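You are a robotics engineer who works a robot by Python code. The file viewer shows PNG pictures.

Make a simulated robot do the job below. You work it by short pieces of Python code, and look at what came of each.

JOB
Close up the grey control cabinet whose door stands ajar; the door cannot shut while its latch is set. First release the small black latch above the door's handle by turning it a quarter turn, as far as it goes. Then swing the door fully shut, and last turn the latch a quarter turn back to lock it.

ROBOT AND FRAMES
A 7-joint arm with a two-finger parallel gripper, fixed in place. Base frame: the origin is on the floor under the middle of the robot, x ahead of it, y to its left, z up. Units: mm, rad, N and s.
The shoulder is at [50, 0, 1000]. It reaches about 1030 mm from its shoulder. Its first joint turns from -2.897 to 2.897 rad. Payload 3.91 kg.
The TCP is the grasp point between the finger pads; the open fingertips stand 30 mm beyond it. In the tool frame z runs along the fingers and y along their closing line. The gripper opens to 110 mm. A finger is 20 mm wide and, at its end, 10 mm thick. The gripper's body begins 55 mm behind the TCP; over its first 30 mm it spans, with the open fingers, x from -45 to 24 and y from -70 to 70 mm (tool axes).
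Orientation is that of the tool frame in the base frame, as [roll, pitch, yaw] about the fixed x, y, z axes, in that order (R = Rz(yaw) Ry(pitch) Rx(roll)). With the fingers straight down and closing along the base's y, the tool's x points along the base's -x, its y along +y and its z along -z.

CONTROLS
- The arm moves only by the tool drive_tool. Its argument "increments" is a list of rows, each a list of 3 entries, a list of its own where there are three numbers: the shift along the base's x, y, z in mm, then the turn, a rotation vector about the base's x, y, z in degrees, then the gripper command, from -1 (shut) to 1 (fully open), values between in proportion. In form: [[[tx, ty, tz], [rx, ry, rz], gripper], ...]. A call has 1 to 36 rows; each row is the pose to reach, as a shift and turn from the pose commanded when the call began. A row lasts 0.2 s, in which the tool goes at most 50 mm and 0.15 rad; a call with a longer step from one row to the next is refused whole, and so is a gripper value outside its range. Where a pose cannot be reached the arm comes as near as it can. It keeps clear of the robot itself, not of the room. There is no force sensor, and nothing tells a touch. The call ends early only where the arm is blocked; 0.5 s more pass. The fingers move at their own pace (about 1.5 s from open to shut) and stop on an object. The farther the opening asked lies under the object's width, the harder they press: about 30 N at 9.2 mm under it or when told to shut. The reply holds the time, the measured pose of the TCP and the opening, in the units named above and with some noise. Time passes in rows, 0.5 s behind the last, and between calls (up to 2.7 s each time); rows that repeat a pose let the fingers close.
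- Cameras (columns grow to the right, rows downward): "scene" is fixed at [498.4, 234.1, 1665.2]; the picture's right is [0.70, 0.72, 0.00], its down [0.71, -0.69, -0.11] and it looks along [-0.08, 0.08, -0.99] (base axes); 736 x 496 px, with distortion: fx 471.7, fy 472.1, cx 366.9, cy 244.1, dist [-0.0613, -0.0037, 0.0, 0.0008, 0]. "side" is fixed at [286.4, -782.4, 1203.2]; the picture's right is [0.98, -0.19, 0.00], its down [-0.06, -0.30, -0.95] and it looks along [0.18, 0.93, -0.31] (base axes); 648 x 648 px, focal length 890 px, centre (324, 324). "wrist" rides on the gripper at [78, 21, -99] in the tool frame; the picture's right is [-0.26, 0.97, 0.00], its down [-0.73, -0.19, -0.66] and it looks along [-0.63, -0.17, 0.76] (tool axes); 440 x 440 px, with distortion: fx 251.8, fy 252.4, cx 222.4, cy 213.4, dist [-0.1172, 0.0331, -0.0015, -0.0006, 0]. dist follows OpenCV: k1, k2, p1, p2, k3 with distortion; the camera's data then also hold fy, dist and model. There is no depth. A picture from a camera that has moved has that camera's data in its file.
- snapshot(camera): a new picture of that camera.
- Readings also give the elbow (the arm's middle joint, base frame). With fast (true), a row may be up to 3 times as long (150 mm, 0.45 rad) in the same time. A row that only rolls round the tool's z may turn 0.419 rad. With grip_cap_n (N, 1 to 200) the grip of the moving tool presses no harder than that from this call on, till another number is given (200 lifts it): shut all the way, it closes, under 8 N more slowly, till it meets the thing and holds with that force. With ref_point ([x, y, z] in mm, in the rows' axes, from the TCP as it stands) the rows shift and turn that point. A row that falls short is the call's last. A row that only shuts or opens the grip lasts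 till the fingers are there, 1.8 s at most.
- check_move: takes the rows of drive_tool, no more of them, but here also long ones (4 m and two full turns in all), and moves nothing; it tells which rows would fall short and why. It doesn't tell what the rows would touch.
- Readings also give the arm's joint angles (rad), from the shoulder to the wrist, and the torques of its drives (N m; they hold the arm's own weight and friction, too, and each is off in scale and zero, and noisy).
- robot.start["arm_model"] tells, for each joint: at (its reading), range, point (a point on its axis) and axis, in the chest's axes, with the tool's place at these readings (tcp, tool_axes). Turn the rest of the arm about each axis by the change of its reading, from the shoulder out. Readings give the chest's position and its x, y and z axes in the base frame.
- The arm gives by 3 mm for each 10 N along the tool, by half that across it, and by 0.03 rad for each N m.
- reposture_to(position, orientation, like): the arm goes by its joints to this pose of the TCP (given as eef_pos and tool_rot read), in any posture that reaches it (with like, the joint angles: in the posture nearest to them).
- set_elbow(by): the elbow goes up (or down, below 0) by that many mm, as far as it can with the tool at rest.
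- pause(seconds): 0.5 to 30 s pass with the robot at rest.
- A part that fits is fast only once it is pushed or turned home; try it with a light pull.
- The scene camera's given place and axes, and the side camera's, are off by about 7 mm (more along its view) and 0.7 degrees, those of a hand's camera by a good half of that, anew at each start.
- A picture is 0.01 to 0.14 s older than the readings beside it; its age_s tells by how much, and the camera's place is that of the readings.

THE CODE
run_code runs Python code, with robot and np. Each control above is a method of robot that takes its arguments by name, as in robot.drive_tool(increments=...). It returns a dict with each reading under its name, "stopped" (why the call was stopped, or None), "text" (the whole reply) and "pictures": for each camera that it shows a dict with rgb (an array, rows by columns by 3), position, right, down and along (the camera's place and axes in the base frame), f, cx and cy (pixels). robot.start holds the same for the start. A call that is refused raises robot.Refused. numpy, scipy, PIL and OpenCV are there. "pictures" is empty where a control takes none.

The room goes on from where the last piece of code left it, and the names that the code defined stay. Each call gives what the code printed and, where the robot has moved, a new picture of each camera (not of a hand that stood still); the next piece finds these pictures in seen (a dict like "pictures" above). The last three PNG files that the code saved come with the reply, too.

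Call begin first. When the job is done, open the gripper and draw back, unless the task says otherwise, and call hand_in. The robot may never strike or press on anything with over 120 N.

Request:
begin()

```text
The code runs in /workdir/runs/start0.
time_s: 0.0
eef_pos: [173.4, 417.3, 1004.2]
tool_rot: [-3.141, 0.0, -3.141]
grip_width: 110.0
joint angles: [-1.279, 0.117, 0.002, 2.082, 0.0, 0.942, 1.281]
joint torques: [-0.18, -16.56, 1.78, -11.12, 0.05, 0.03, -0.21]
elbow: [75.2, 85.4, 1411.8]
chest position: [0.1, -0.1, 999.1]
chest axes: [[1.0, 0.0, 0.0], [0.0, 1.0, -0.0001], [0.0, 0.0001, 1.0]]
at 0 s; pictures: scene, wrist, side
```

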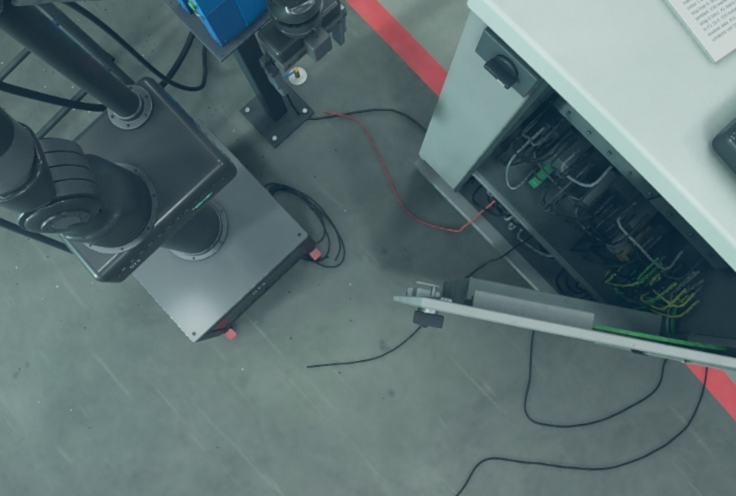

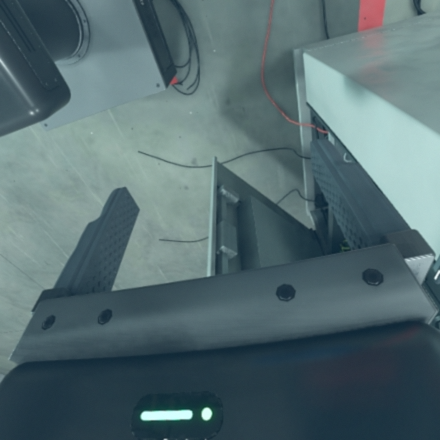

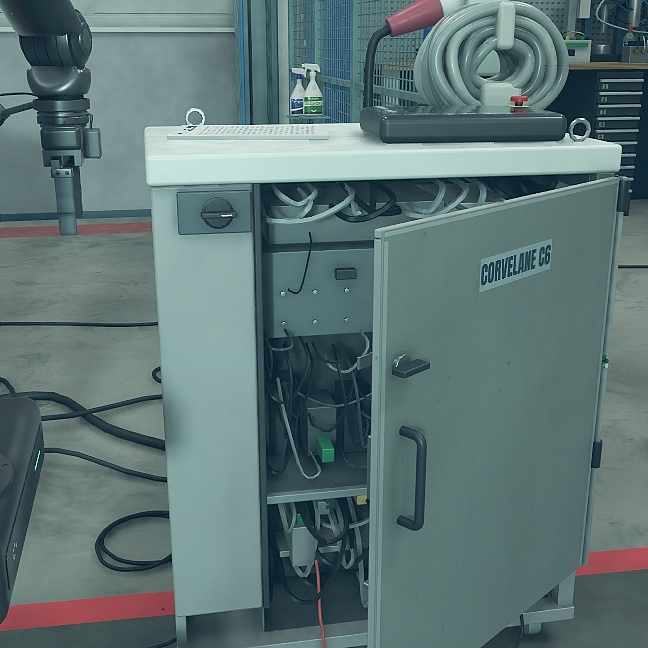

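```python
import cv2, json
from PIL import Image
st=robot.start
for k,v in st.items():
    if k!='pictures': print(k, v)
for c,p in st['pictures'].items():
    print(c,{k:v for k,v in p.items() if k!='rgb'})
def crop(p,x0,y0,x1,y1,s,name):
    im=Image.fromarray(p['rgb'][y0:y1,x0:x1]).resize(((x1-x0)*s,(y1-y0)*s),Image.BICUBIC); im.save(name)
P0=st['pictures']
crop(P0['side'],350,320,470,560,5,'a.png')
crop(P0['scene'],380,260,500,350,8,'b.png')
crop(P0['scene'],368,0,736,400,3,'c.png')
```

```text
stopped None
text time_s: 0.0
eef_pos: [173.4, 417.3, 1004.2]
tool_rot: [-3.141, 0.0, -3.141]
grip_width: 110.0
joint angles: [-1.279, 0.117, 0.002, 2.082, 0.0, 0.942, 1.281]
joint torques: [-0.18, -16.56, 1.78, -11.12, 0.05, 0.03, -0.21]
elbow: [75.2, 85.4, 1411.8]
chest position: [0.1, -0.1, 999.1]
chest axes: [[1.0, 0.0, 0.0], [0.0, 1.0, -0.0001], [0.0, 0.0001, 1.0]]
time_s 0.0
eef_pos [173.4, 417.3, 1004.2]
tool_rot [-3.141, 0.0, -3.141]
grip_width 110.0
joint angles [-1.279, 0.117, 0.002, 2.082, 0.0, 0.942, 1.281]
joint torques [-0.18, -16.56, 1.78, -11.12, 0.05, 0.03, -0.21]
elbow [75.2, 85.4, 1411.8]
chest position [0.1, -0.1, 999.1]
chest axes [[1.0, 0.0, 0.0], [0.0, 1.0, -0.0001], [0.0, 0.0001, 1.0]]
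arm_model {'at': [-1.28002, 0.11764, 0.00122, 2.082, -0.00017, 0.94178, 1.28142], 'range': [[-2.86234, 2.86234], [-1.46608, 2.05949], [-2.56563, 2.56563], [0.03491, 2.56563], [-2.86234, 2.86234], [-2.00713, 2.00713], [-3.00197, 3.00197]], 'point': [[50.0, -0.1, -179.8], [50.0, -0.1, 0.2], [54.2, 14.1, 125.4], [75.3, 84.8, 412.7], [111.5, 206.3, 369.4], [174.3, 417.2, 209.5], [174.3, 417.2, 139.5]], 'axis': [[0.0, 0.0001, -1.0], [-0.958, 0.2867, 0.0], [0.0336, 0.1123, 0.9931], [-0.9584, 0.2855, 0.0001], [0.2308, 0.7751, -0.5882], [-0.9584, 0.2853, -0.0001], [0.0001, 0.0001, -1.0]], 'slides': [False, False, False, False, False, False, False], 'tcp': [174.3, 417.2, 4.5], 'tool_axes': [[-1.0, -0.0001, -0.0001], [-0.0001, 1.0, 0.0001], [0.0001, 0.0001, -1.0]]}
scene {'position': array([ 498.4,  234.1, 1665.2]), 'right': array([0.6967, 0.7174, 0.    ]), 'down': array([ 0.7129, -0.6923, -0.1116]), 'along': array([-0.0801,  0.0778, -0.9937]), 'f': 471.7, 'cx': 366.9, 'cy': 244.1, 'fy': 472.1, 'dist': array([-0.0613, -0.0037,  0.    ,  0.0008,  0.    ]), 'model': 'radial', 'age_s': 0.04}
wrist {'position': array([  95.4,  438.1, 1103.5]), 'right': array([2.593e-01, 9.658e-01, 3.000e-04]), 'down': array([ 0.7293, -0.1959,  0.6556]), 'along': array([ 0.6333, -0.1697, -0.7551]), 'f': 251.8, 'cx': 222.4, 'cy': 213.4, 'fy': 252.4, 'dist': array([-0.1172,  0.0331, -0.0015, -0.0006,  0.    ]), 'model': 'radial', 'age_s': 0.039}
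side {'position': array([ 286.4, -782.4, 1203.2]), 'right': array([ 0.9814, -0.1922,  0.    ]), 'down': array([-0.0595, -0.3038, -0.9509]), 'along': array([ 0.1828,  0.9332, -0.3095]), 'f': 890.2, 'cx': 324.0, 'cy': 324.0, 'age_s': 0.04}
at 0 s; pictures: a.png, b.png, c.png
```

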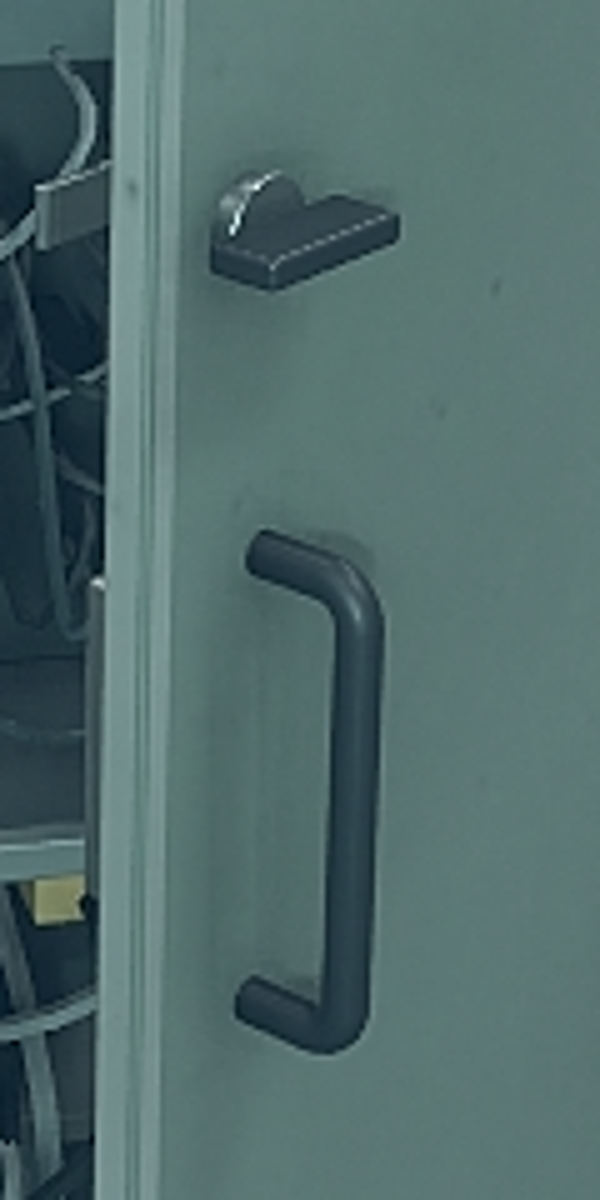

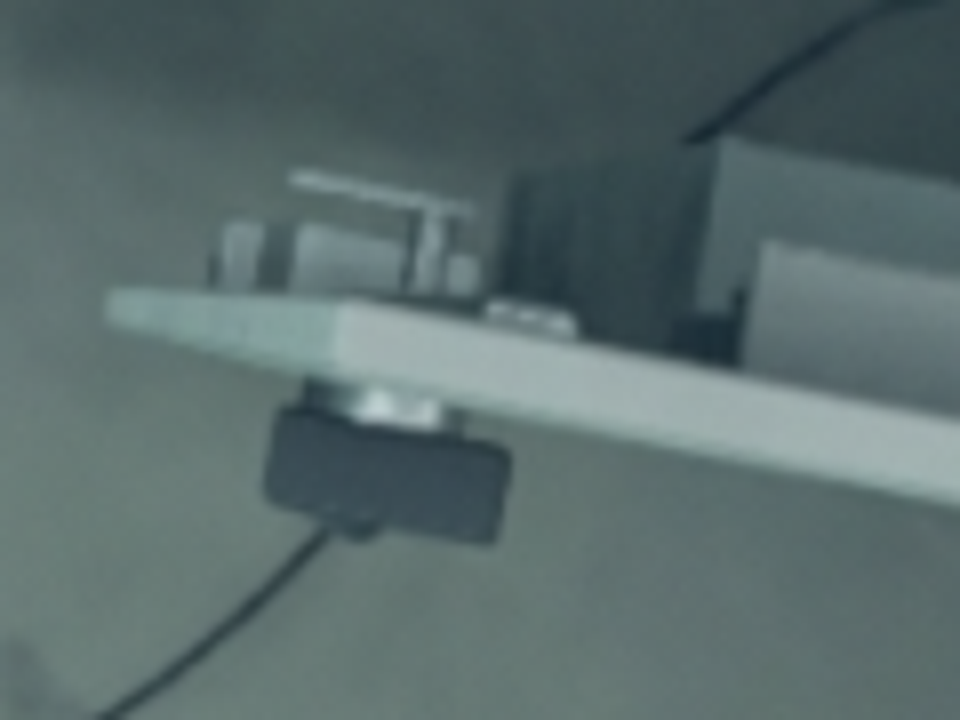

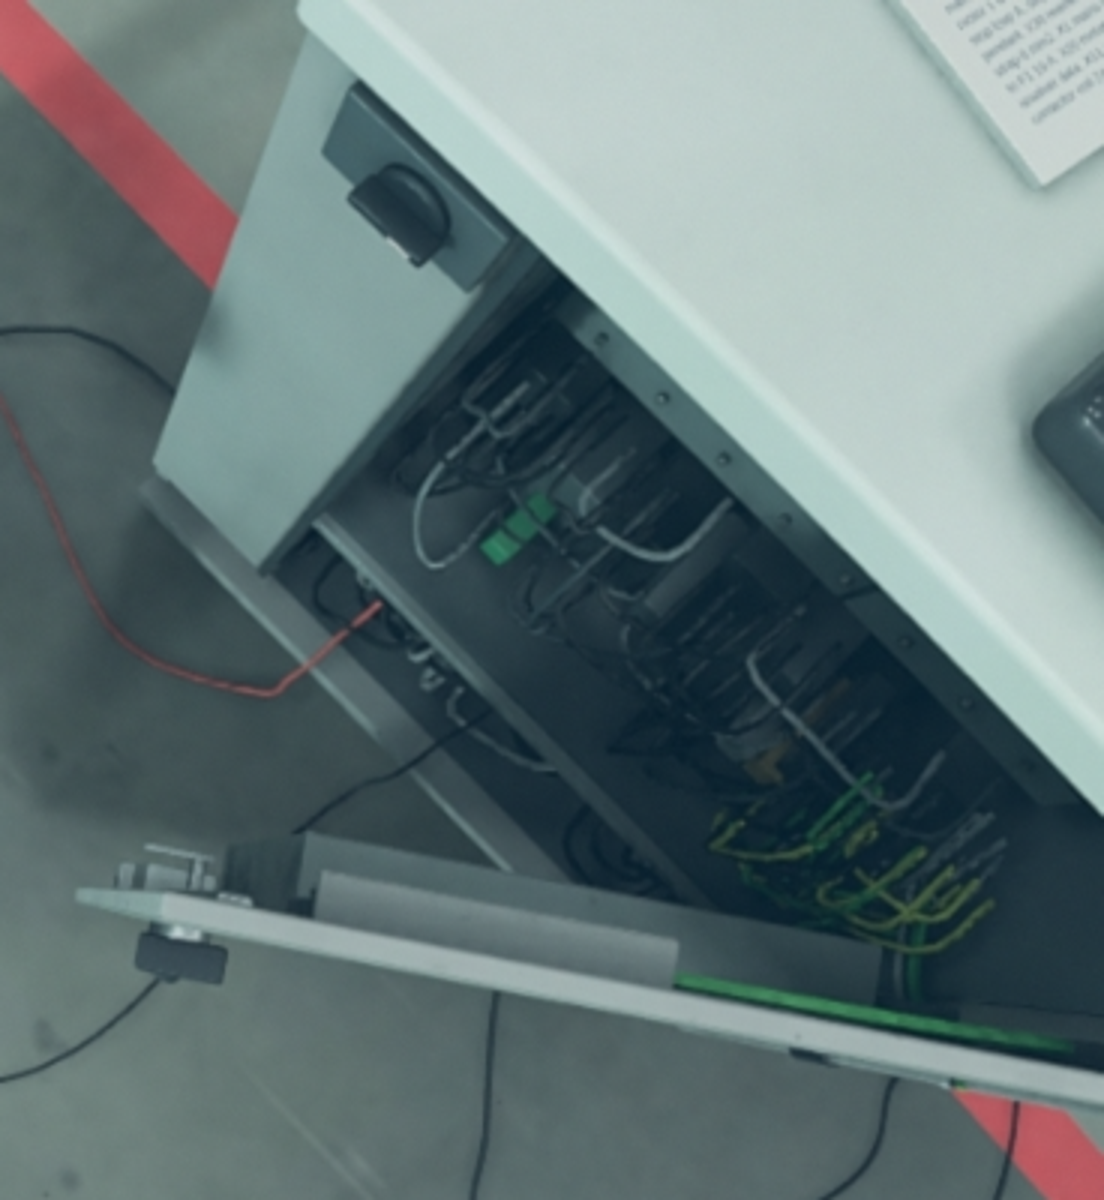

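```python
from scipy.spatial.transform import Rotation as Rot
def KD(p):
    K=np.array([[p['f'],0,p['cx']],[0,p.get('fy',p['f']),p['cy']],[0,0,1.]])
    D=np.array(p.get('dist',np.zeros(5)),float)
    return K,D
def Rc(p): return np.array([p['right'],p['down'],p['along']],float)
def ray(p,u,v):
    K,D=KD(p)
    x=cv2.undistortPointsIter(np.array([[[u,v]]],float),K,D,None,None,(3,100,1e-9))[0,0]
    d=Rc(p).T@np.array([x[0],x[1],1]); return np.array(p['position'],float),d/np.linalg.norm(d)
def proj(p,X):
    K,D=KD(p); X=np.atleast_2d(np.array(X,float))
    Y=(X-p['position'])@Rc(p).T
    return cv2.projectPoints(Y,np.zeros(3),np.zeros(3),K,D)[0][:,0]
def tri(*obs):
    A=np.zeros((3,3));b=np.zeros(3);rs=[]
    for p,u,v in obs:
        o,d=ray(p,u,v);M=np.eye(3)-np.outer(d,d);A+=M;b+=M@o;rs.append((o,M))
    X=np.linalg.solve(A,b)
    return X.round(1),[round(float(np.linalg.norm(M@(X-o))),1) for o,M in rs]
def onz(p,u,v,z):
    o,d=ray(p,u,v); return (o+d*(z-o[2])/d[2]).round(1)
sc,sd=P0['scene'],P0['side']
print('wing outer left top',tri((sc,380+265/8,260+497/8),(sd,350+272/5,320+264/5)))
print('wing outer right top',tri((sc,380+497/8,260+545/8),(sd,350+399/5,320+213/5)))
print('door top free corner outer',tri((sc,380+335/8,260+375/8),(sd,383,231)))
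print('door top free corner inner',tri((sc,380+342/8,260+300/8),(sd,375,229)))
print('tongue tip',tri((sc,380+290/8,260+178/8),(sd,350+38/5,320+186/5)))
print('switch plate TL',tri((sc,368+358/3,83/3),(sd,177,192)))
print('switch plate TR',tri((sc,368+513/3,236/3),(sd,251,190)))
print('switch plate BL',tri((sc,368+322/3,151/3),(sd,179,234)))
print('switch plate BR',tri((sc,368+468/3,291/3),(sd,251,232)))
print('cab BL',tri((sc,368+153/3,466/3),(sd,175,615)))
print('cab BR of left panel',tri((sc,368+259/3,569/3),(sd,262,607)))
crop(sd,130,100,400,330,4,'a.png')
crop(sd,520,130,648,648,2,'b.png')
crop(sd,150,440,420,648,4,'c.png')
```

```text
wing outer left top (array([594.5, 262.5, 783. ]), [3.4, 3.4])
wing outer right top (array([639.4, 293.4, 782.6]), [2.9, 2.9])
door top free corner outer (array([567.5, 281.4, 968.4]), [2.7, 2.7])
door top free corner inner (array([559.2, 291.7, 969.1]), [3.2, 3.2])
tongue tip (array([545.4, 318.2, 788.2]), [2.9, 2.9])
switch plate TL (array([327.1, 672.6, 961. ]), [2.0, 2.0])
switch plate TR (array([445.6, 668.9, 961.1]), [3.2, 3.2])
switch plate BL (array([326.1, 668. , 893. ]), [2.6, 2.6])
switch plate BR (array([444.3, 668.1, 891.1]), [2.6, 2.6])
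cab BL (array([285. , 680.9, 155. ]), [0.1, 0.1])
cab BR of left panel (array([449.2, 684. , 148.1]), [2.0, 2.0])
at 0 s; pictures: a.png, b.png, c.png
```

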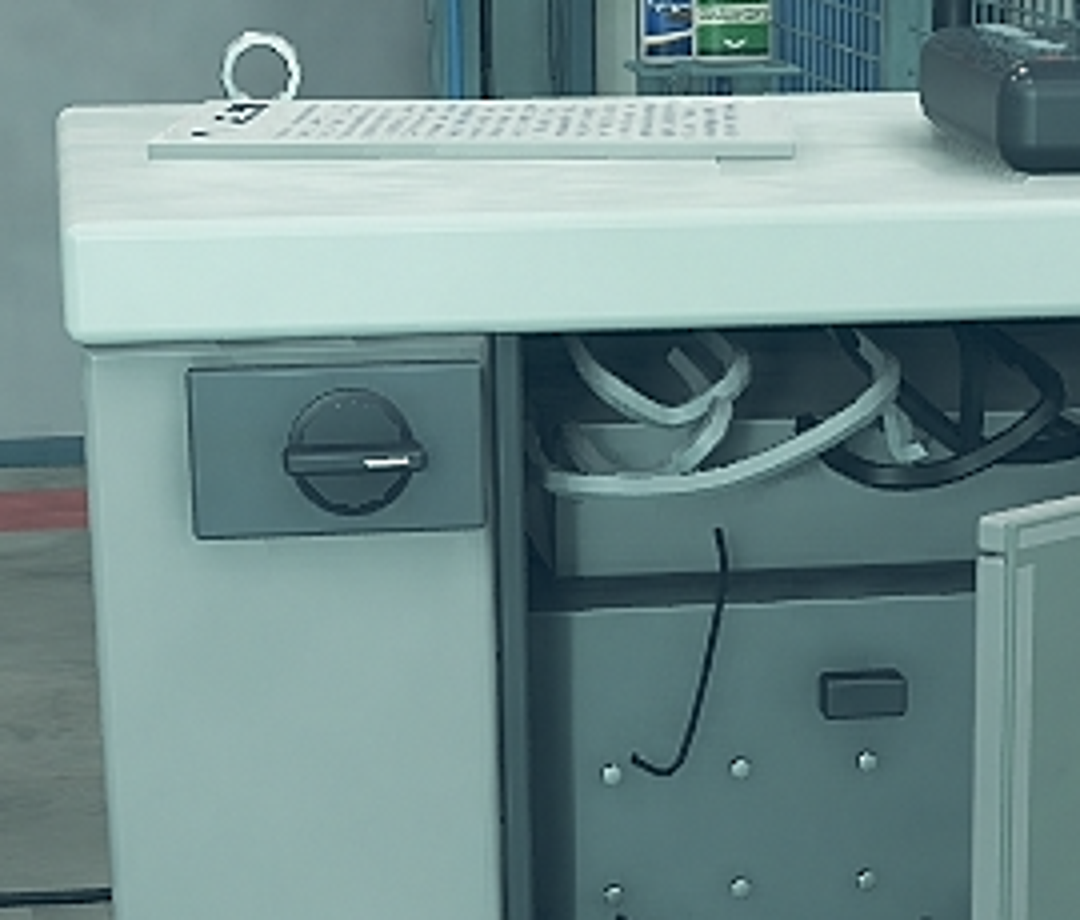

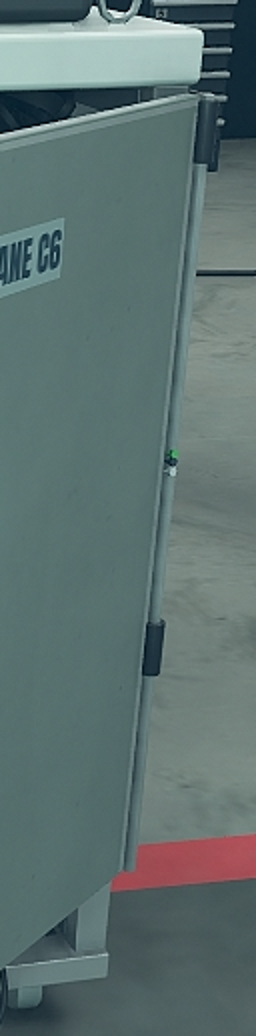

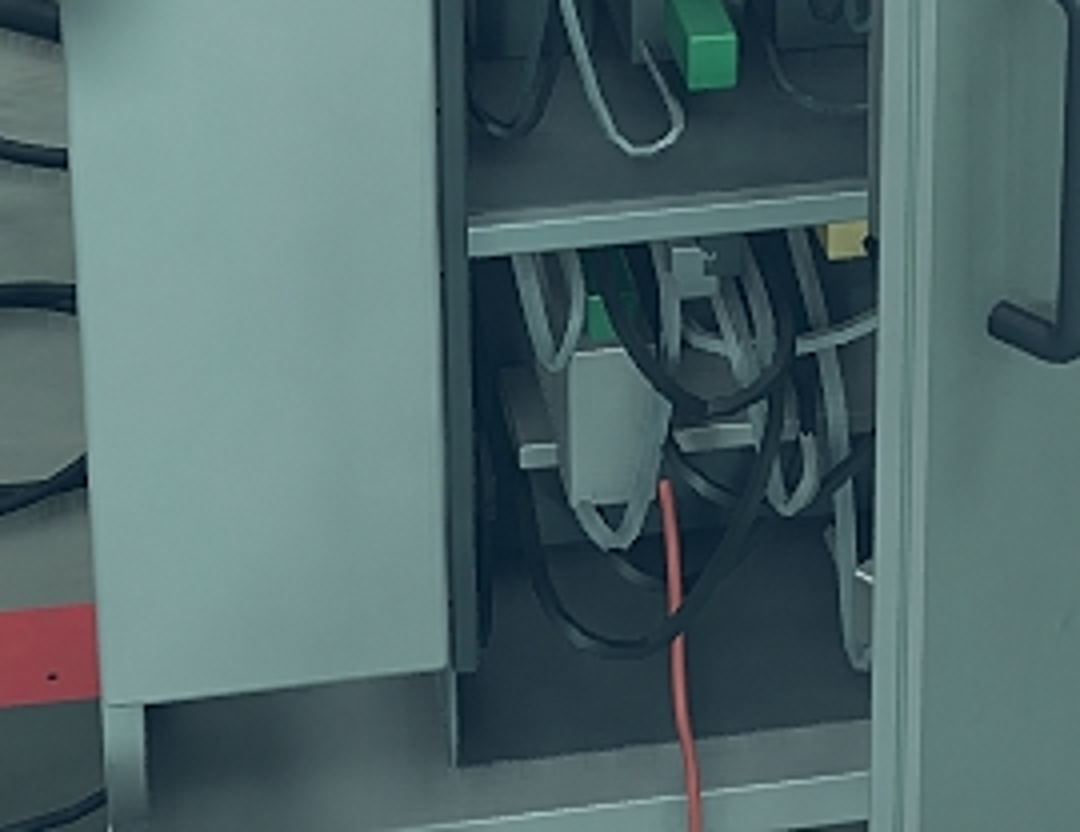

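```python
for (u,v) in [(380+335/8,260+375/8),(499.9,260+505/8),(368+500/3,992/3),(368+1100/3,1108/3)]:
    print('outer',onz(sc,u,v,968.5))
for (u,v) in [(380+342/8,260+300/8),(499.9,260+422/8),(368+1100/3,1077/3)]:
    print('inner',onz(sc,u,v,968.5))
def ony(p,u,v,y):
    o,d=ray(p,u,v); return (o+d*(y-o[1])/d[1]).round(1)
print('hinge top',onz(sd,520+198/2,130+95/2,968.5), ony(sd,520+206/2,130+100/2,665),ony(sd,520+154/2,130+650/2,665))
print('handle', [tri((sc,380+360/8,260+535/8),(sd,350+360/5,320+v/5)) for v in (620,1020)])
crop(sc,560,280,736,400,6,'a.png')
crop(sd,590,150,648,240,10,'b.png')
```

```text
outer [564.8 282.  968.5]
outer [661.9 347.4 968.5]
outer [705.8 376.4 968.5]
outer [965.7 554.5 968.5]
inner [556.  292.6 968.5]
inner [651.3 358.2 968.5]
inner [955.3 565.9 968.5]
hinge top [1080.7  628.   968.5] [1109.7  665.   957.7] [1115.2  665.   419. ]
handle [(array([628.8, 277.5, 670.7]), [1.6, 1.6]), (array([640.7, 284.4, 541.7]), [3.3, 3.3])]
at 0 s; pictures: a.png, b.png
```

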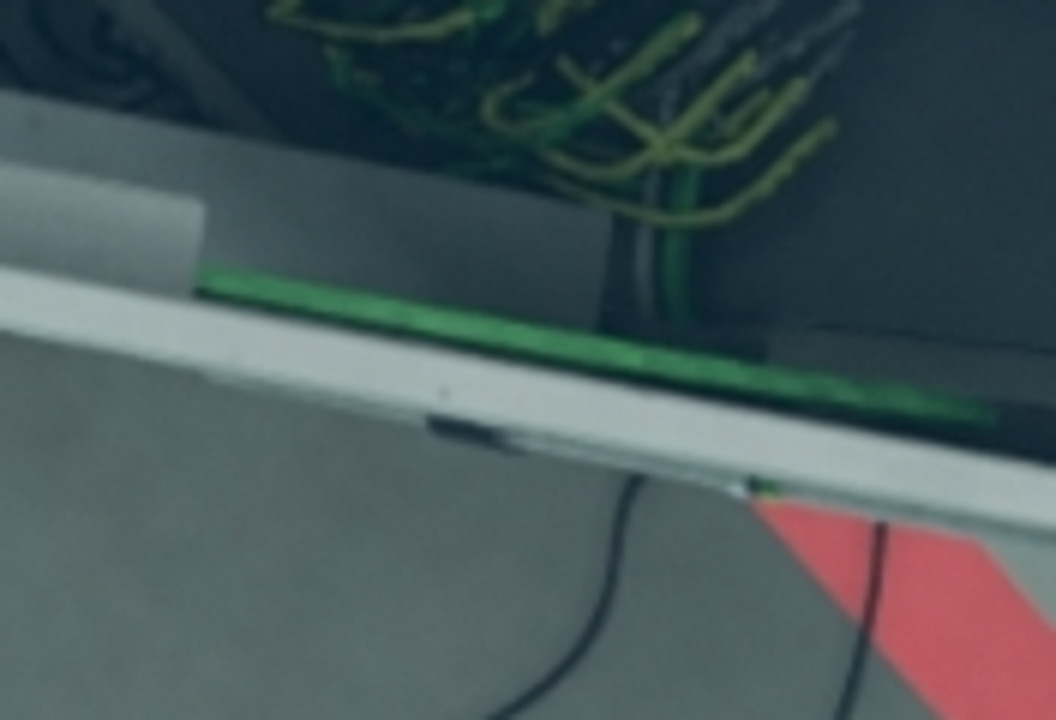

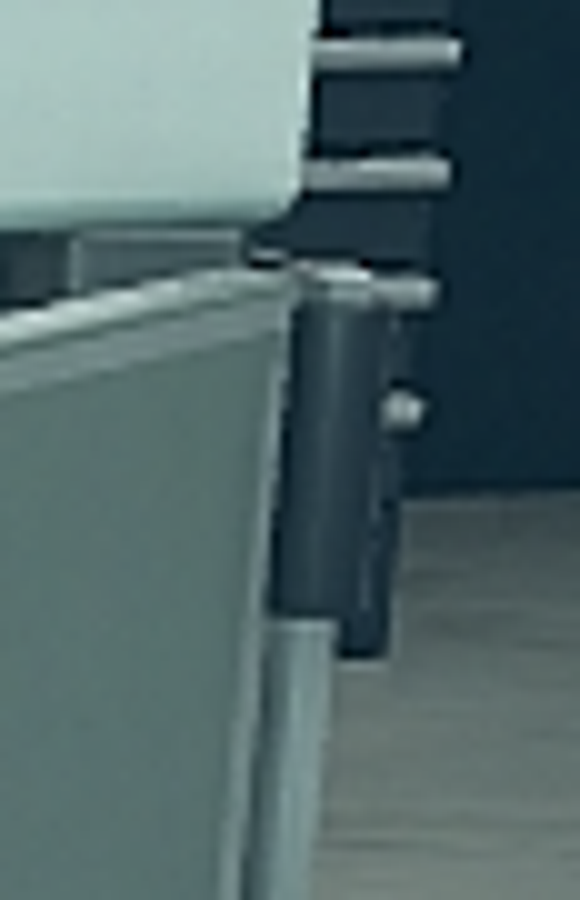

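```python
from scipy.optimize import least_squares
am=st['arm_model']; q0=np.array(am['at']); PT=np.array(am['point']); AX=np.array(am['axis']); AX/=np.linalg.norm(AX,axis=1)[:,None]
RG=np.array(am['range']); CH=np.array([0.1,-0.1,999.5])
def fk(q,full=False):
    R=np.eye(3);t=np.zeros(3);pts=[];axs=[]
    for i in range(7):
        pts.append(R@PT[i]+t+CH);axs.append(R@AX[i])
        Ri=Rot.from_rotvec(AX[i]*(q[i]-q0[i])).as_matrix()
        t=R@(PT[i]-Ri@PT[i])+t;R=R@Ri
    p=R@np.array(am['tcp'])+t+CH;Rt=R@np.array(am['tool_axes']).T
    return (p,Rt,np.array(pts),np.array(axs)) if full else (p,Rt)
def ik(p,R,qi,w=0.0):
    def f(q):
        a,b=fk(q); return np.r_[(a-p)/100,Rot.from_matrix(b@R.T).as_rotvec(),w*(q-qi)]
    r=least_squares(f,np.clip(qi,RG[:,0]+.01,RG[:,1]-.01),bounds=(RG[:,0],RG[:,1]))
    return r.x,np.linalg.norm(f(r.x)[:6])
def toolR(th,roll):
    # th: door opening angle in deg; roll 0: tool x up (camera above), closing horizontal
    t=np.radians(th); a=np.array([-np.sin(t),np.cos(t),0]); x=np.array([0,0,1.]); y=np.cross(a,x)
    return np.c_[x,y,a]@Rot.from_euler('z',roll,degrees=True).as_matrix()
rng=np.random.default_rng(0)
p=np.array([621,272,778.]); R=toolR(34.2,0)
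sol=[]
for i in range(60):
    q,e=ik(p,R,rng.uniform(RG[:,0],RG[:,1])*0.8)
    if e<1e-3: sol.append(q)
sol.sort(key=lambda q:abs(q[5]))
for q in sol:
    print(q.round(2), fk(q,True)[2][3].round(0))
```

```text
[ 0.43  1.77  1.3   1.17 -0.02  1.4   1.24] [ 439. -135.  907.]
[0.41 1.71 1.22 1.17 0.07 1.4  1.19] [ 444. -131.  926.]
[ 0.45  1.92  1.53  1.17  2.86 -1.42 -1.74] [ 423. -137.  856.]
[ 0.45  1.92  1.54  1.17  2.86 -1.42 -1.74] [ 422. -137.  856.]
[ 0.45  1.92  1.54  1.17  2.86 -1.42 -1.74] [ 422. -136.  855.]
[ 0.45  1.92  1.54  1.17  2.85 -1.42 -1.73] [ 422. -136.  855.]
[ 0.45  1.95  1.59  1.17  2.8  -1.43 -1.7 ] [ 419. -135.  844.]
[ 0.33  1.57  0.97  1.17 -2.79 -1.44 -2.13] [ 458. -107.  978.]
[0.31 1.54 0.91 1.17 0.41 1.45 0.98] [ 460. -101.  988.]
[0.29 1.51 0.86 1.17 0.46 1.46 0.95] [462. -93. 997.]
[0.28 1.51 0.84 1.17 0.49 1.47 0.94] [ 462.  -90. 1001.]
[0.28 1.5  0.82 1.17 0.5  1.47 0.93] [ 463.  -88. 1003.]
[ 0.27  1.49  0.8   1.17 -2.62 -1.48 -2.22] [ 463.  -85. 1006.]
[ 0.23  1.45  0.7   1.17 -2.53 -1.52 -2.28] [ 466.  -69. 1021.]
[ 0.22  1.44  0.69  1.17 -2.51 -1.52 -2.28] [ 466.  -66. 1023.]
[0.19 1.42 0.62 1.17 0.69 1.55 0.82] [ 467.  -55. 1032.]
[0.16 1.4  0.57 1.17 0.74 1.57 0.8 ] [ 468.  -46. 1038.]
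[0.15 1.4  0.55 1.17 0.76 1.58 0.79] [ 468.  -43. 1040.]
[ 0.12  1.38  0.49  1.17 -2.33 -1.6  -2.38] [ 468.  -31. 1046.]
[0.05 1.35 0.36 1.17 0.92 1.66 0.71] [ 468.   -7. 1057.]
[0.04 1.34 0.34 1.17 0.93 1.67 0.71] [ 468.   -5. 1058.]
[0.04 1.34 0.34 1.17 0.94 1.67 0.71] [ 468.   -4. 1058.]
[0.01 1.34 0.29 1.17 0.98 1.69 0.69] [ 468.    5. 1061.]
[ 0.01  1.33  0.28  1.17 -2.15 -1.7  -2.45] [ 467.    8. 1061.]
[ 0.01  1.33  0.28  1.17 -2.15 -1.7  -2.45] [ 467.    8. 1061.]
[-0.02  1.33  0.23  1.17  1.03  1.72  0.67] [ 467.   17. 1064.]
[-0.02  1.33  0.22  1.17  1.03  1.73  0.67] [ 467.   18. 1064.]
[-0.04  1.32  0.2   1.17 -2.09 -1.74 -2.48] [ 466.   23. 1065.]
[-0.05  1.32  0.17  1.17  1.07  1.75  0.66] [ 466.   28. 1066.]
[-0.07  1.32  0.13  1.17 -2.04 -1.77 -2.5 ] [ 465.   36. 1067.]
[-0.16  1.31 -0.03  1.17  1.23  1.86  0.61] [ 461.   67. 1069.]
[-0.31  1.34 -0.29  1.17  1.44  2.    0.57] [ 451.  117. 1061.]
[-0.31  1.34 -0.29  1.17  1.44  2.    0.57] [ 451.  118. 1060.]
[-0.31  1.34 -0.3   1.17  1.45  2.01  0.57] [ 451.  118. 1060.]
[-0.31  1.34 -0.3   1.17 -1.7  -2.01 -2.57] [ 451.  118. 1060.]
at 0 s; pictures: none, as the robot has not moved
```

```python
def rpy2R(r): return Rot.from_euler('xyz',r).as_matrix()
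class S: pass
S.p=np.array(st['eef_pos'],float); S.R=rpy2R(st['tool_rot']); S.g=1.0; S.last=st
def rows_of(poses):
    return [[[float(x) for x in (p-S.p)],[float(x) for x in np.degrees(Rot.from_matrix(R@S.R.T).as_rotvec())],float(g)] for p,R,g in poses]
def show(r):
    print('t',r['time_s'],'pos',r['eef_pos'],'dpos',(np.array(r['eef_pos'])-S.p).round(1),'drot(tool,deg)',np.degrees(Rot.from_matrix(S.R.T@rpy2R(r['tool_rot'])).as_rotvec()).round(2),'w',r['grip_width'],'stopped',r['stopped'])
    print('   q',r['joint angles'],'tau',r['joint torques'],'elbow',r['elbow'])
def drive(poses,quiet=False,**kw):
    for i in range(0,len(poses),36):
        ch=poses[i:i+36]
        r=robot.drive_tool(increments=rows_of(ch),**kw); S.last=r
        S.p,S.R,S.g=ch[-1][0].copy(),ch[-1][1].copy(),ch[-1][2]
        if not quiet: show(r)
        if r['stopped']:
            print(r['text']); S.p=np.array(r['eef_pos'],float); S.R=rpy2R(r['tool_rot']); break
    return r
def lin(p,R=None,g=None,step=25,astep=0.08,p0=None,R0=None):
    p0=S.p if p0 is None else p0; R0=S.R if R0 is None else R0
    R=R0 if R is None else R; g=S.g if g is None else g; p=np.array(p,float)
    rv=Rot.from_matrix(R@R0.T).as_rotvec()
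    n=int(max(1,np.ceil(np.linalg.norm(p-p0)/step),np.ceil(np.linalg.norm(rv)/astep)))
    return [(p0+(p-p0)*k/n,Rot.from_rotvec(rv*k/n).as_matrix()@R0,g) for k in range(1,n+1)]
def adir(th): t=np.radians(th); return np.array([-np.sin(t),np.cos(t),0])
def udir(th): t=np.radians(th); return np.array([np.cos(t),np.sin(t),0])
L0=np.array([617,278,778.])
pp=L0-adir(34.2)*170
qg,e=ik(pp,toolR(34.2,0),np.array([0.4,1.5,0.9,1.1,0.4,1.5,1.0]),1e-3); print(qg.round(2),e)
qa=q0.copy(); qa[0]=0.35; qa[1]=0.0; qa[3]=2.05; qa[5]=1.09
for a,b in ((q0,qa),(qa,qg)):
    for s in np.linspace(0,1,9):
        p,R,pts,_=fk(a+(b-a)*s,True); print(p.round(0),R[:,2].round(2),'wrist',pts[5].round(0),'elbow',pts[3].round(0))
```

```text
[0.26 1.68 0.89 0.57 0.38 1.91 1.1 ] 2.4882248263876982e-06
[ 174.  417. 1004.] [ 0.  0. -1.] wrist [ 174.  417. 1209.] elbow [  75.   85. 1412.]
[ 255.  381. 1012.] [ 0.  0. -1.] wrist [ 255.  381. 1217.] elbow [  89.   72. 1413.]
[ 327.  330. 1020.] [ 0.  0. -1.] wrist [ 327.  330. 1225.] elbow [  99.   58. 1415.]
[ 386.  266. 1027.] [ 0.  0. -1.] wrist [ 386.  266. 1232.] elbow [ 105.   43. 1416.]
[ 430.  191. 1035.] [ 0.  0. -1.] wrist [ 430.  191. 1240.] elbow [ 107.   29. 1417.]
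[ 458.  109. 1043.] [ 0.  0. -1.] wrist [ 458.  109. 1248.] elbow [ 106.   15. 1418.]
[ 469.   24. 1050.] [ 0. -0. -1.] wrist [ 469.   24. 1255.] elbow [ 102.    3. 1418.]
[ 462.  -60. 1058.] [ 0. -0. -1.] wrist [ 462.  -60. 1263.] elbow [  95.   -7. 1419.]
[ 438. -141. 1065.] [ 0. -0. -1.] wrist [ 438. -141. 1270.] elbow [  87.  -14. 1420.]
[ 438. -141. 1065.] [ 0. -0. -1.] wrist [ 438. -141. 1270.] elbow [  87.  -14. 1420.]
[ 509.  -99. 1042.] [-0.11  0.09 -0.99] wrist [ 531. -119. 1245.] elbow [ 170.  -38. 1402.]
[ 570.  -47. 1009.] [-0.22  0.21 -0.95] wrist [ 614.  -90. 1204.] elbow [ 248.  -58. 1368.]
[617.   9. 973.] [-0.33  0.33 -0.89] wrist [ 684.  -59. 1154.] elbow [ 318.  -75. 1317.]
[653.  62. 937.] [-0.43  0.46 -0.78] wrist [ 741.  -32. 1096.] elbow [ 376.  -86. 1254.]
[679. 106. 903.] [-0.52  0.58 -0.62] wrist [ 785.  -14. 1031.] elbow [ 420.  -91. 1180.]
[697. 134. 869.] [-0.58  0.69 -0.44] wrist [816.  -7. 958.] elbow [ 450.  -92. 1100.]
[709. 145. 829.] [-0.6   0.77 -0.22] wrist [832. -13. 874.] elbow [ 463.  -88. 1015.]
[713. 137. 778.] [-0.56  0.83 -0.  ] wrist [828. -32. 778.] elbow [459. -79. 931.]
at 0 s; pictures: none, as the robot has not moved
```

```python
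pp=L0-adir(34.2)*130
qg,e=ik(pp,toolR(34.2,0),np.array([0.4,1.6,1.0,0.9,0.3,1.7,1.1]),1e-3); print(qg.round(2),e)
poses=[]
for s in np.linspace(0,1,23)[1:]:
    p,R=fk(q0+(qa-q0)*s); poses.append((p,R,1.0))
print(robot.check_move(increments=rows_of(poses))['text'])
r=drive(poses)
poses=[]
for s in np.linspace(0,1,29)[1:]:
    p,R=fk(qa+(qg-qa)*s); poses.append((p,R,1.0))
print(robot.check_move(increments=rows_of(poses))['text'])
```

```text
[0.33 1.65 0.99 0.79 0.28 1.75 1.1 ] 3.321167422241304e-07
every row is in reach
t 4.9 pos [437.7, -142.1, 1065.9] dpos [-0.7 -0.7  0.4] drot(tool,deg) [-0.02  0.15  0.09] w 110.0 stopped None
   q [-0.346, 0.003, -0.7, 2.047, 0.005, 1.091, 1.274] tau [-0.78, -11.0, 1.97, -12.06, 0.03, 0.02, -0.14] elbow [88.5, -11.1, 1419.6]
every row is in reach
at 5 s; pictures: scene, wrist, side
```

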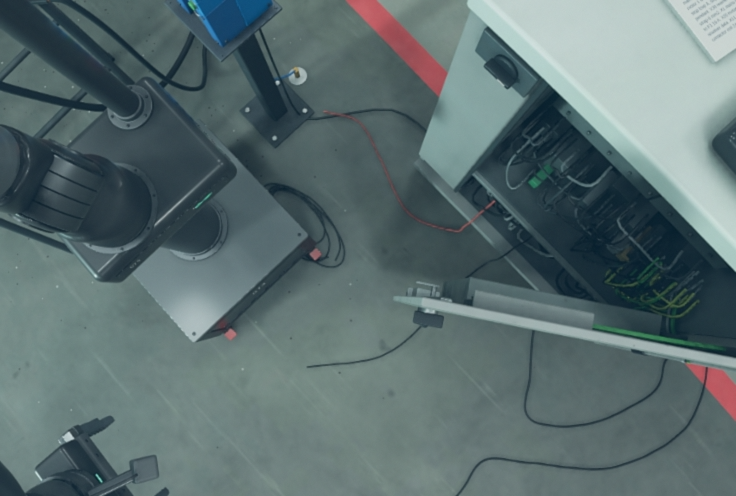

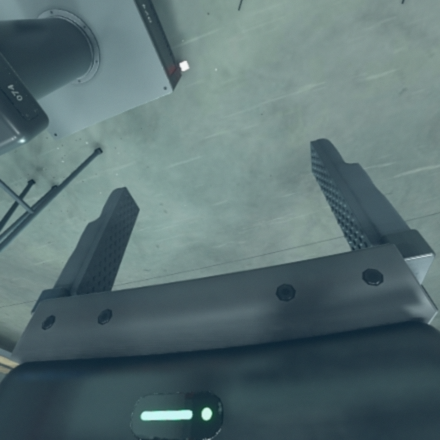

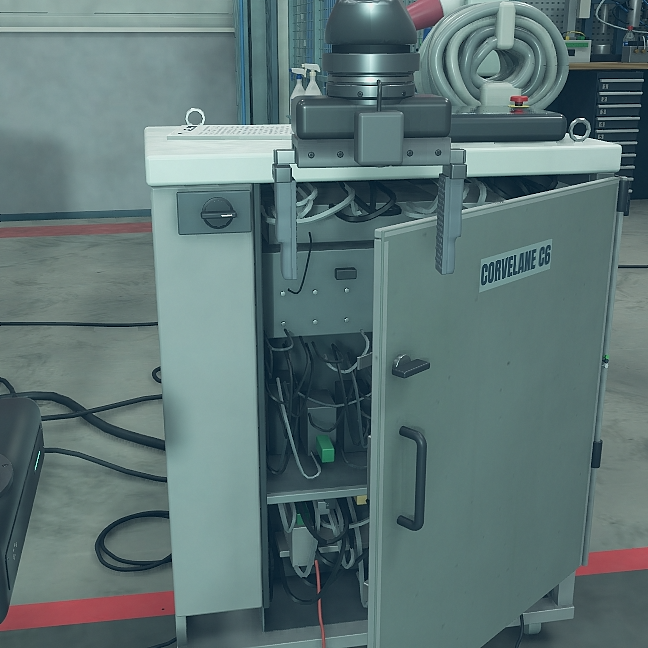

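```python
r=drive(poses[:16])
print(robot.check_move(increments=rows_of(poses[16:]))['text'])
```

```text
t 8.5 pos [642.2, 97.0, 894.9] dpos [1.2 0.3 1.2] drot(tool,deg) [-0.08 -0.18 -0.14] w 110.0 stopped None
   q [-0.183, 0.894, -0.325, 1.328, 0.716, 1.656, 0.782] tau [0.1, -34.88, -0.61, -9.59, 0.74, 0.48, -0.18] elbow [400.9, 49.8, 1233.6]
every row is in reach
at 9 s; pictures: scene, wrist, side
```

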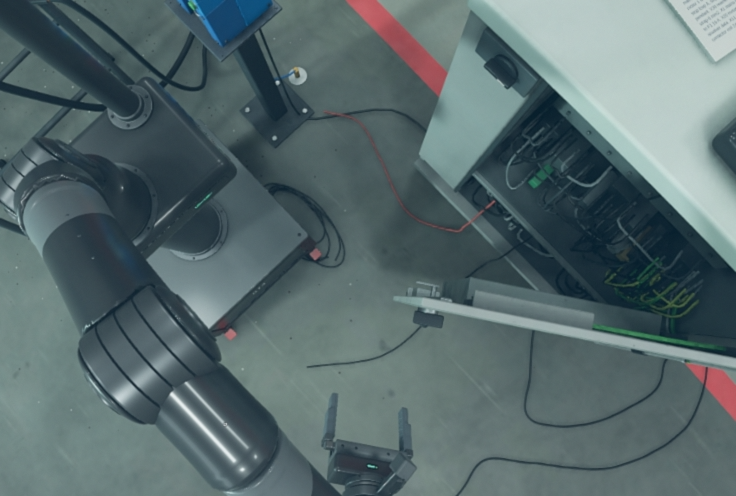

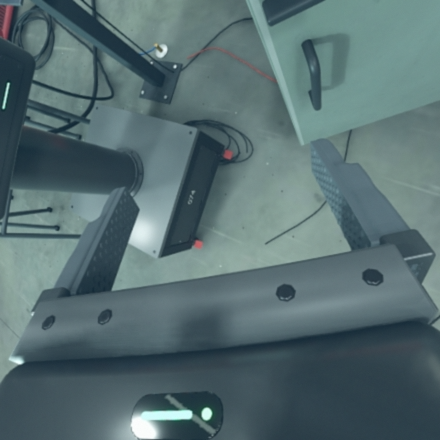

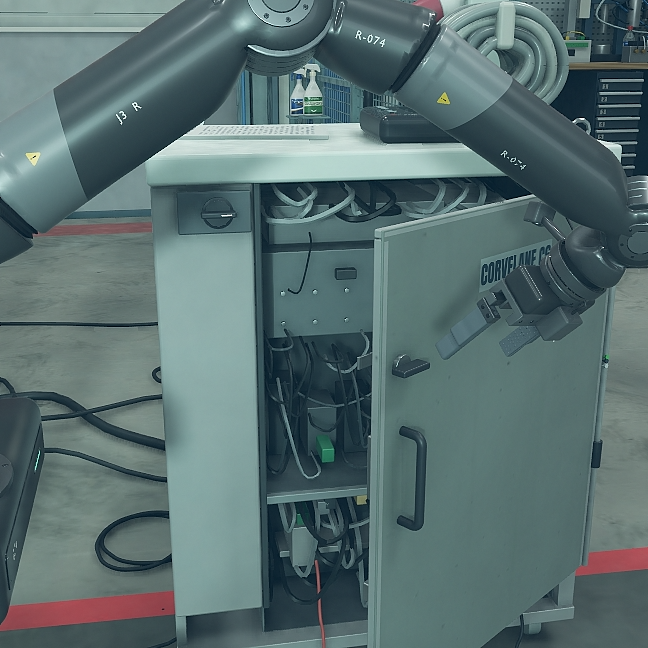

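```python
r=drive(poses[16:])
```

```text
t 11.4 pos [691.7, 172.1, 776.5] dpos [ 1.6  1.6 -1.5] drot(tool,deg) [ 0.21 -0.1  -0.01] w 110.0 stopped None
   q [0.084, 1.484, 0.222, 0.784, 0.967, 1.937, 0.836] tau [0.26, -39.84, 4.56, -9.31, 1.08, 0.52, -0.22] elbow [470.2, -25.6, 995.5]
at 11 s; pictures: scene, wrist, side
```

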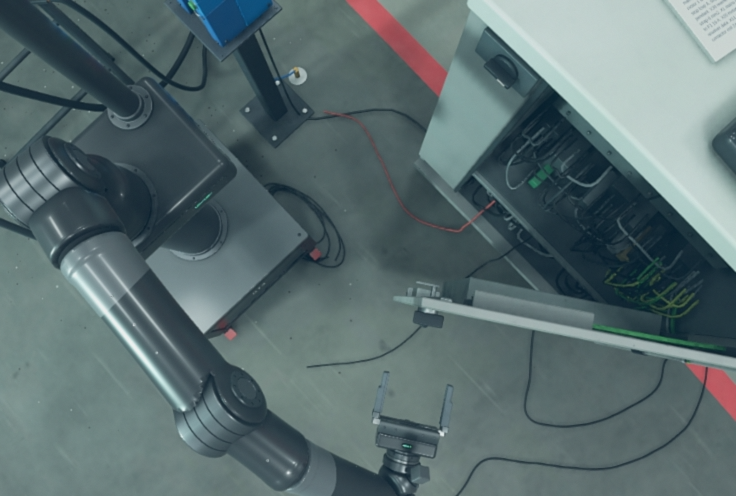

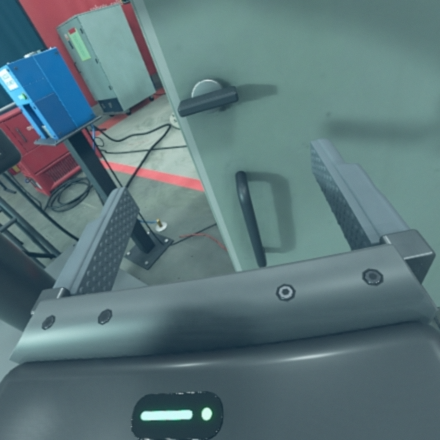

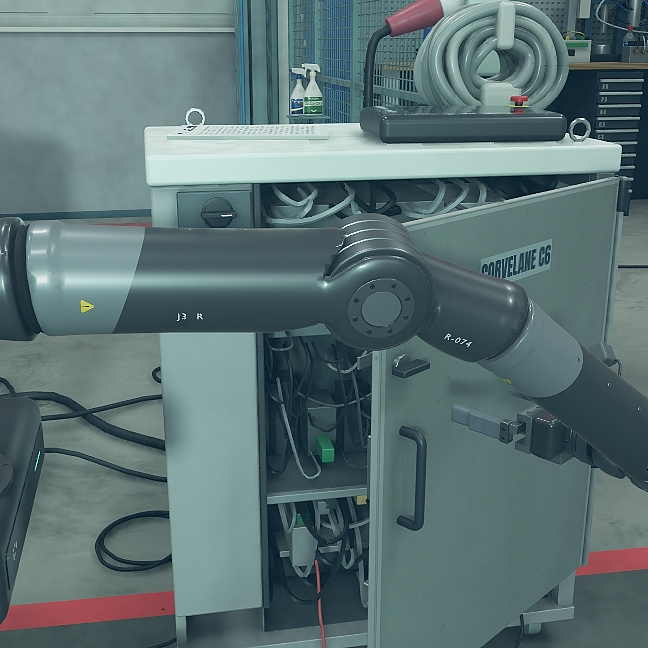

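```python
V={'a':seen['wrist']}; SC={'a':seen['scene']}; SD={'a':seen['side']}; RD={'a':S.last}
def snap(c): return robot.snapshot(camera=c)['pictures'][c]
def rec(k):
    robot.pause(seconds=0.5)
    r=robot.snapshot(camera='wrist'); V[k]=r['pictures']['wrist']; RD[k]=r if 'eef_pos' in r else S.last
    SC[k]=snap('scene'); SD[k]=snap('side')
pp=L0-adir(34.2)*70
drive(lin(pp,toolR(34.2,0))); rec('b')
drive(lin(pp,toolR(34.2,-90),astep=0.14)); rec('c')
drive(lin(pp,toolR(34.2,0),astep=0.14)); drive(lin(pp,toolR(34.2,90),astep=0.14)); rec('d')
def zoomat(p,X,h=50,s=8,marks=None):
    u,v=proj(p,X)[0]; x0=int(round(u))-h;y0=int(round(v))-h
    im=Image.fromarray(p['rgb']).crop((x0,y0,x0+2*h,y0+2*h)).resize((2*h*s,2*h*s),Image.BICUBIC)
    a=np.array(im)
    if marks is not None:
        for m in proj(p,marks): cv2.circle(a,(int((m[0]-x0+.5)*s),int((m[1]-y0+.5)*s)),3,(255,0,0),-1)
    return a,(x0,y0)
for k,n in zip('bcd','abc'):
    a,o=zoomat(V[k],L0,60,8); Image.fromarray(a).save(n+'.png'); print(k,o)
print(RD['d'].keys())
```

```text
t 12.5 pos [656.4, 219.9, 778.5] dpos [ 0.1 -0.2  0.5] drot(tool,deg) [-0.02 -0.27 -0.02] w 110.0 stopped None
   q [0.047, 1.391, 0.239, 1.004, 0.97, 1.815, 0.747] tau [-1.26, -37.85, 5.53, -8.7, 1.14, 0.67, -0.16] elbow [468.6, -9.1, 1035.8]
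t 15.9 pos [658.4, 220.3, 777.0] dpos [ 2.1  0.2 -1. ] drot(tool,deg) [0.01 0.1  0.06] w 110.0 stopped None
   q [0.164, 1.44, 0.494, 0.998, 0.759, 1.719, -0.735] tau [-0.71, -38.31, 7.39, -7.79, 1.36, 0.58, -0.14] elbow [465.6, -47.7, 1019.5]
t 19.2 pos [658.4, 220.5, 777.3] dpos [ 2.1  0.4 -0.7] drot(tool,deg) [-0.24 -0.21  0.05] w 110.0 stopped None
   q [0.047, 1.393, 0.239, 1.002, 0.974, 1.815, 0.749] tau [-0.53, -37.63, 5.41, -8.98, 1.11, 0.73, -0.22] elbow [471.7, -11.4, 1033.1]
t 22.1 pos [656.3, 219.6, 776.2] dpos [-0.  -0.5 -1.8] drot(tool,deg) [-0.07  0.17  0.29] w 110.0 stopped None
   q [0.014, 1.386, 0.171, 1.005, 1.031, 1.845, 2.302] tau [-0.67, -38.71, 4.39, -8.31, 0.95, 0.58, -0.24] elbow [470.1, 3.2, 1040.2]
b (162, 86)
c (162, 84)
d (162, 85)
dict_keys(['stopped', 'text', 'time_s', 'eef_pos', 'tool_rot', 'grip_width', 'joint angles', 'joint torques', 'elbow', "joints allow a turn about the tool's z of", 'chest position', 'chest axes', 'pictures'])
at 23 s; pictures: scene, wrist, side, a.png, b.png, c.png
```

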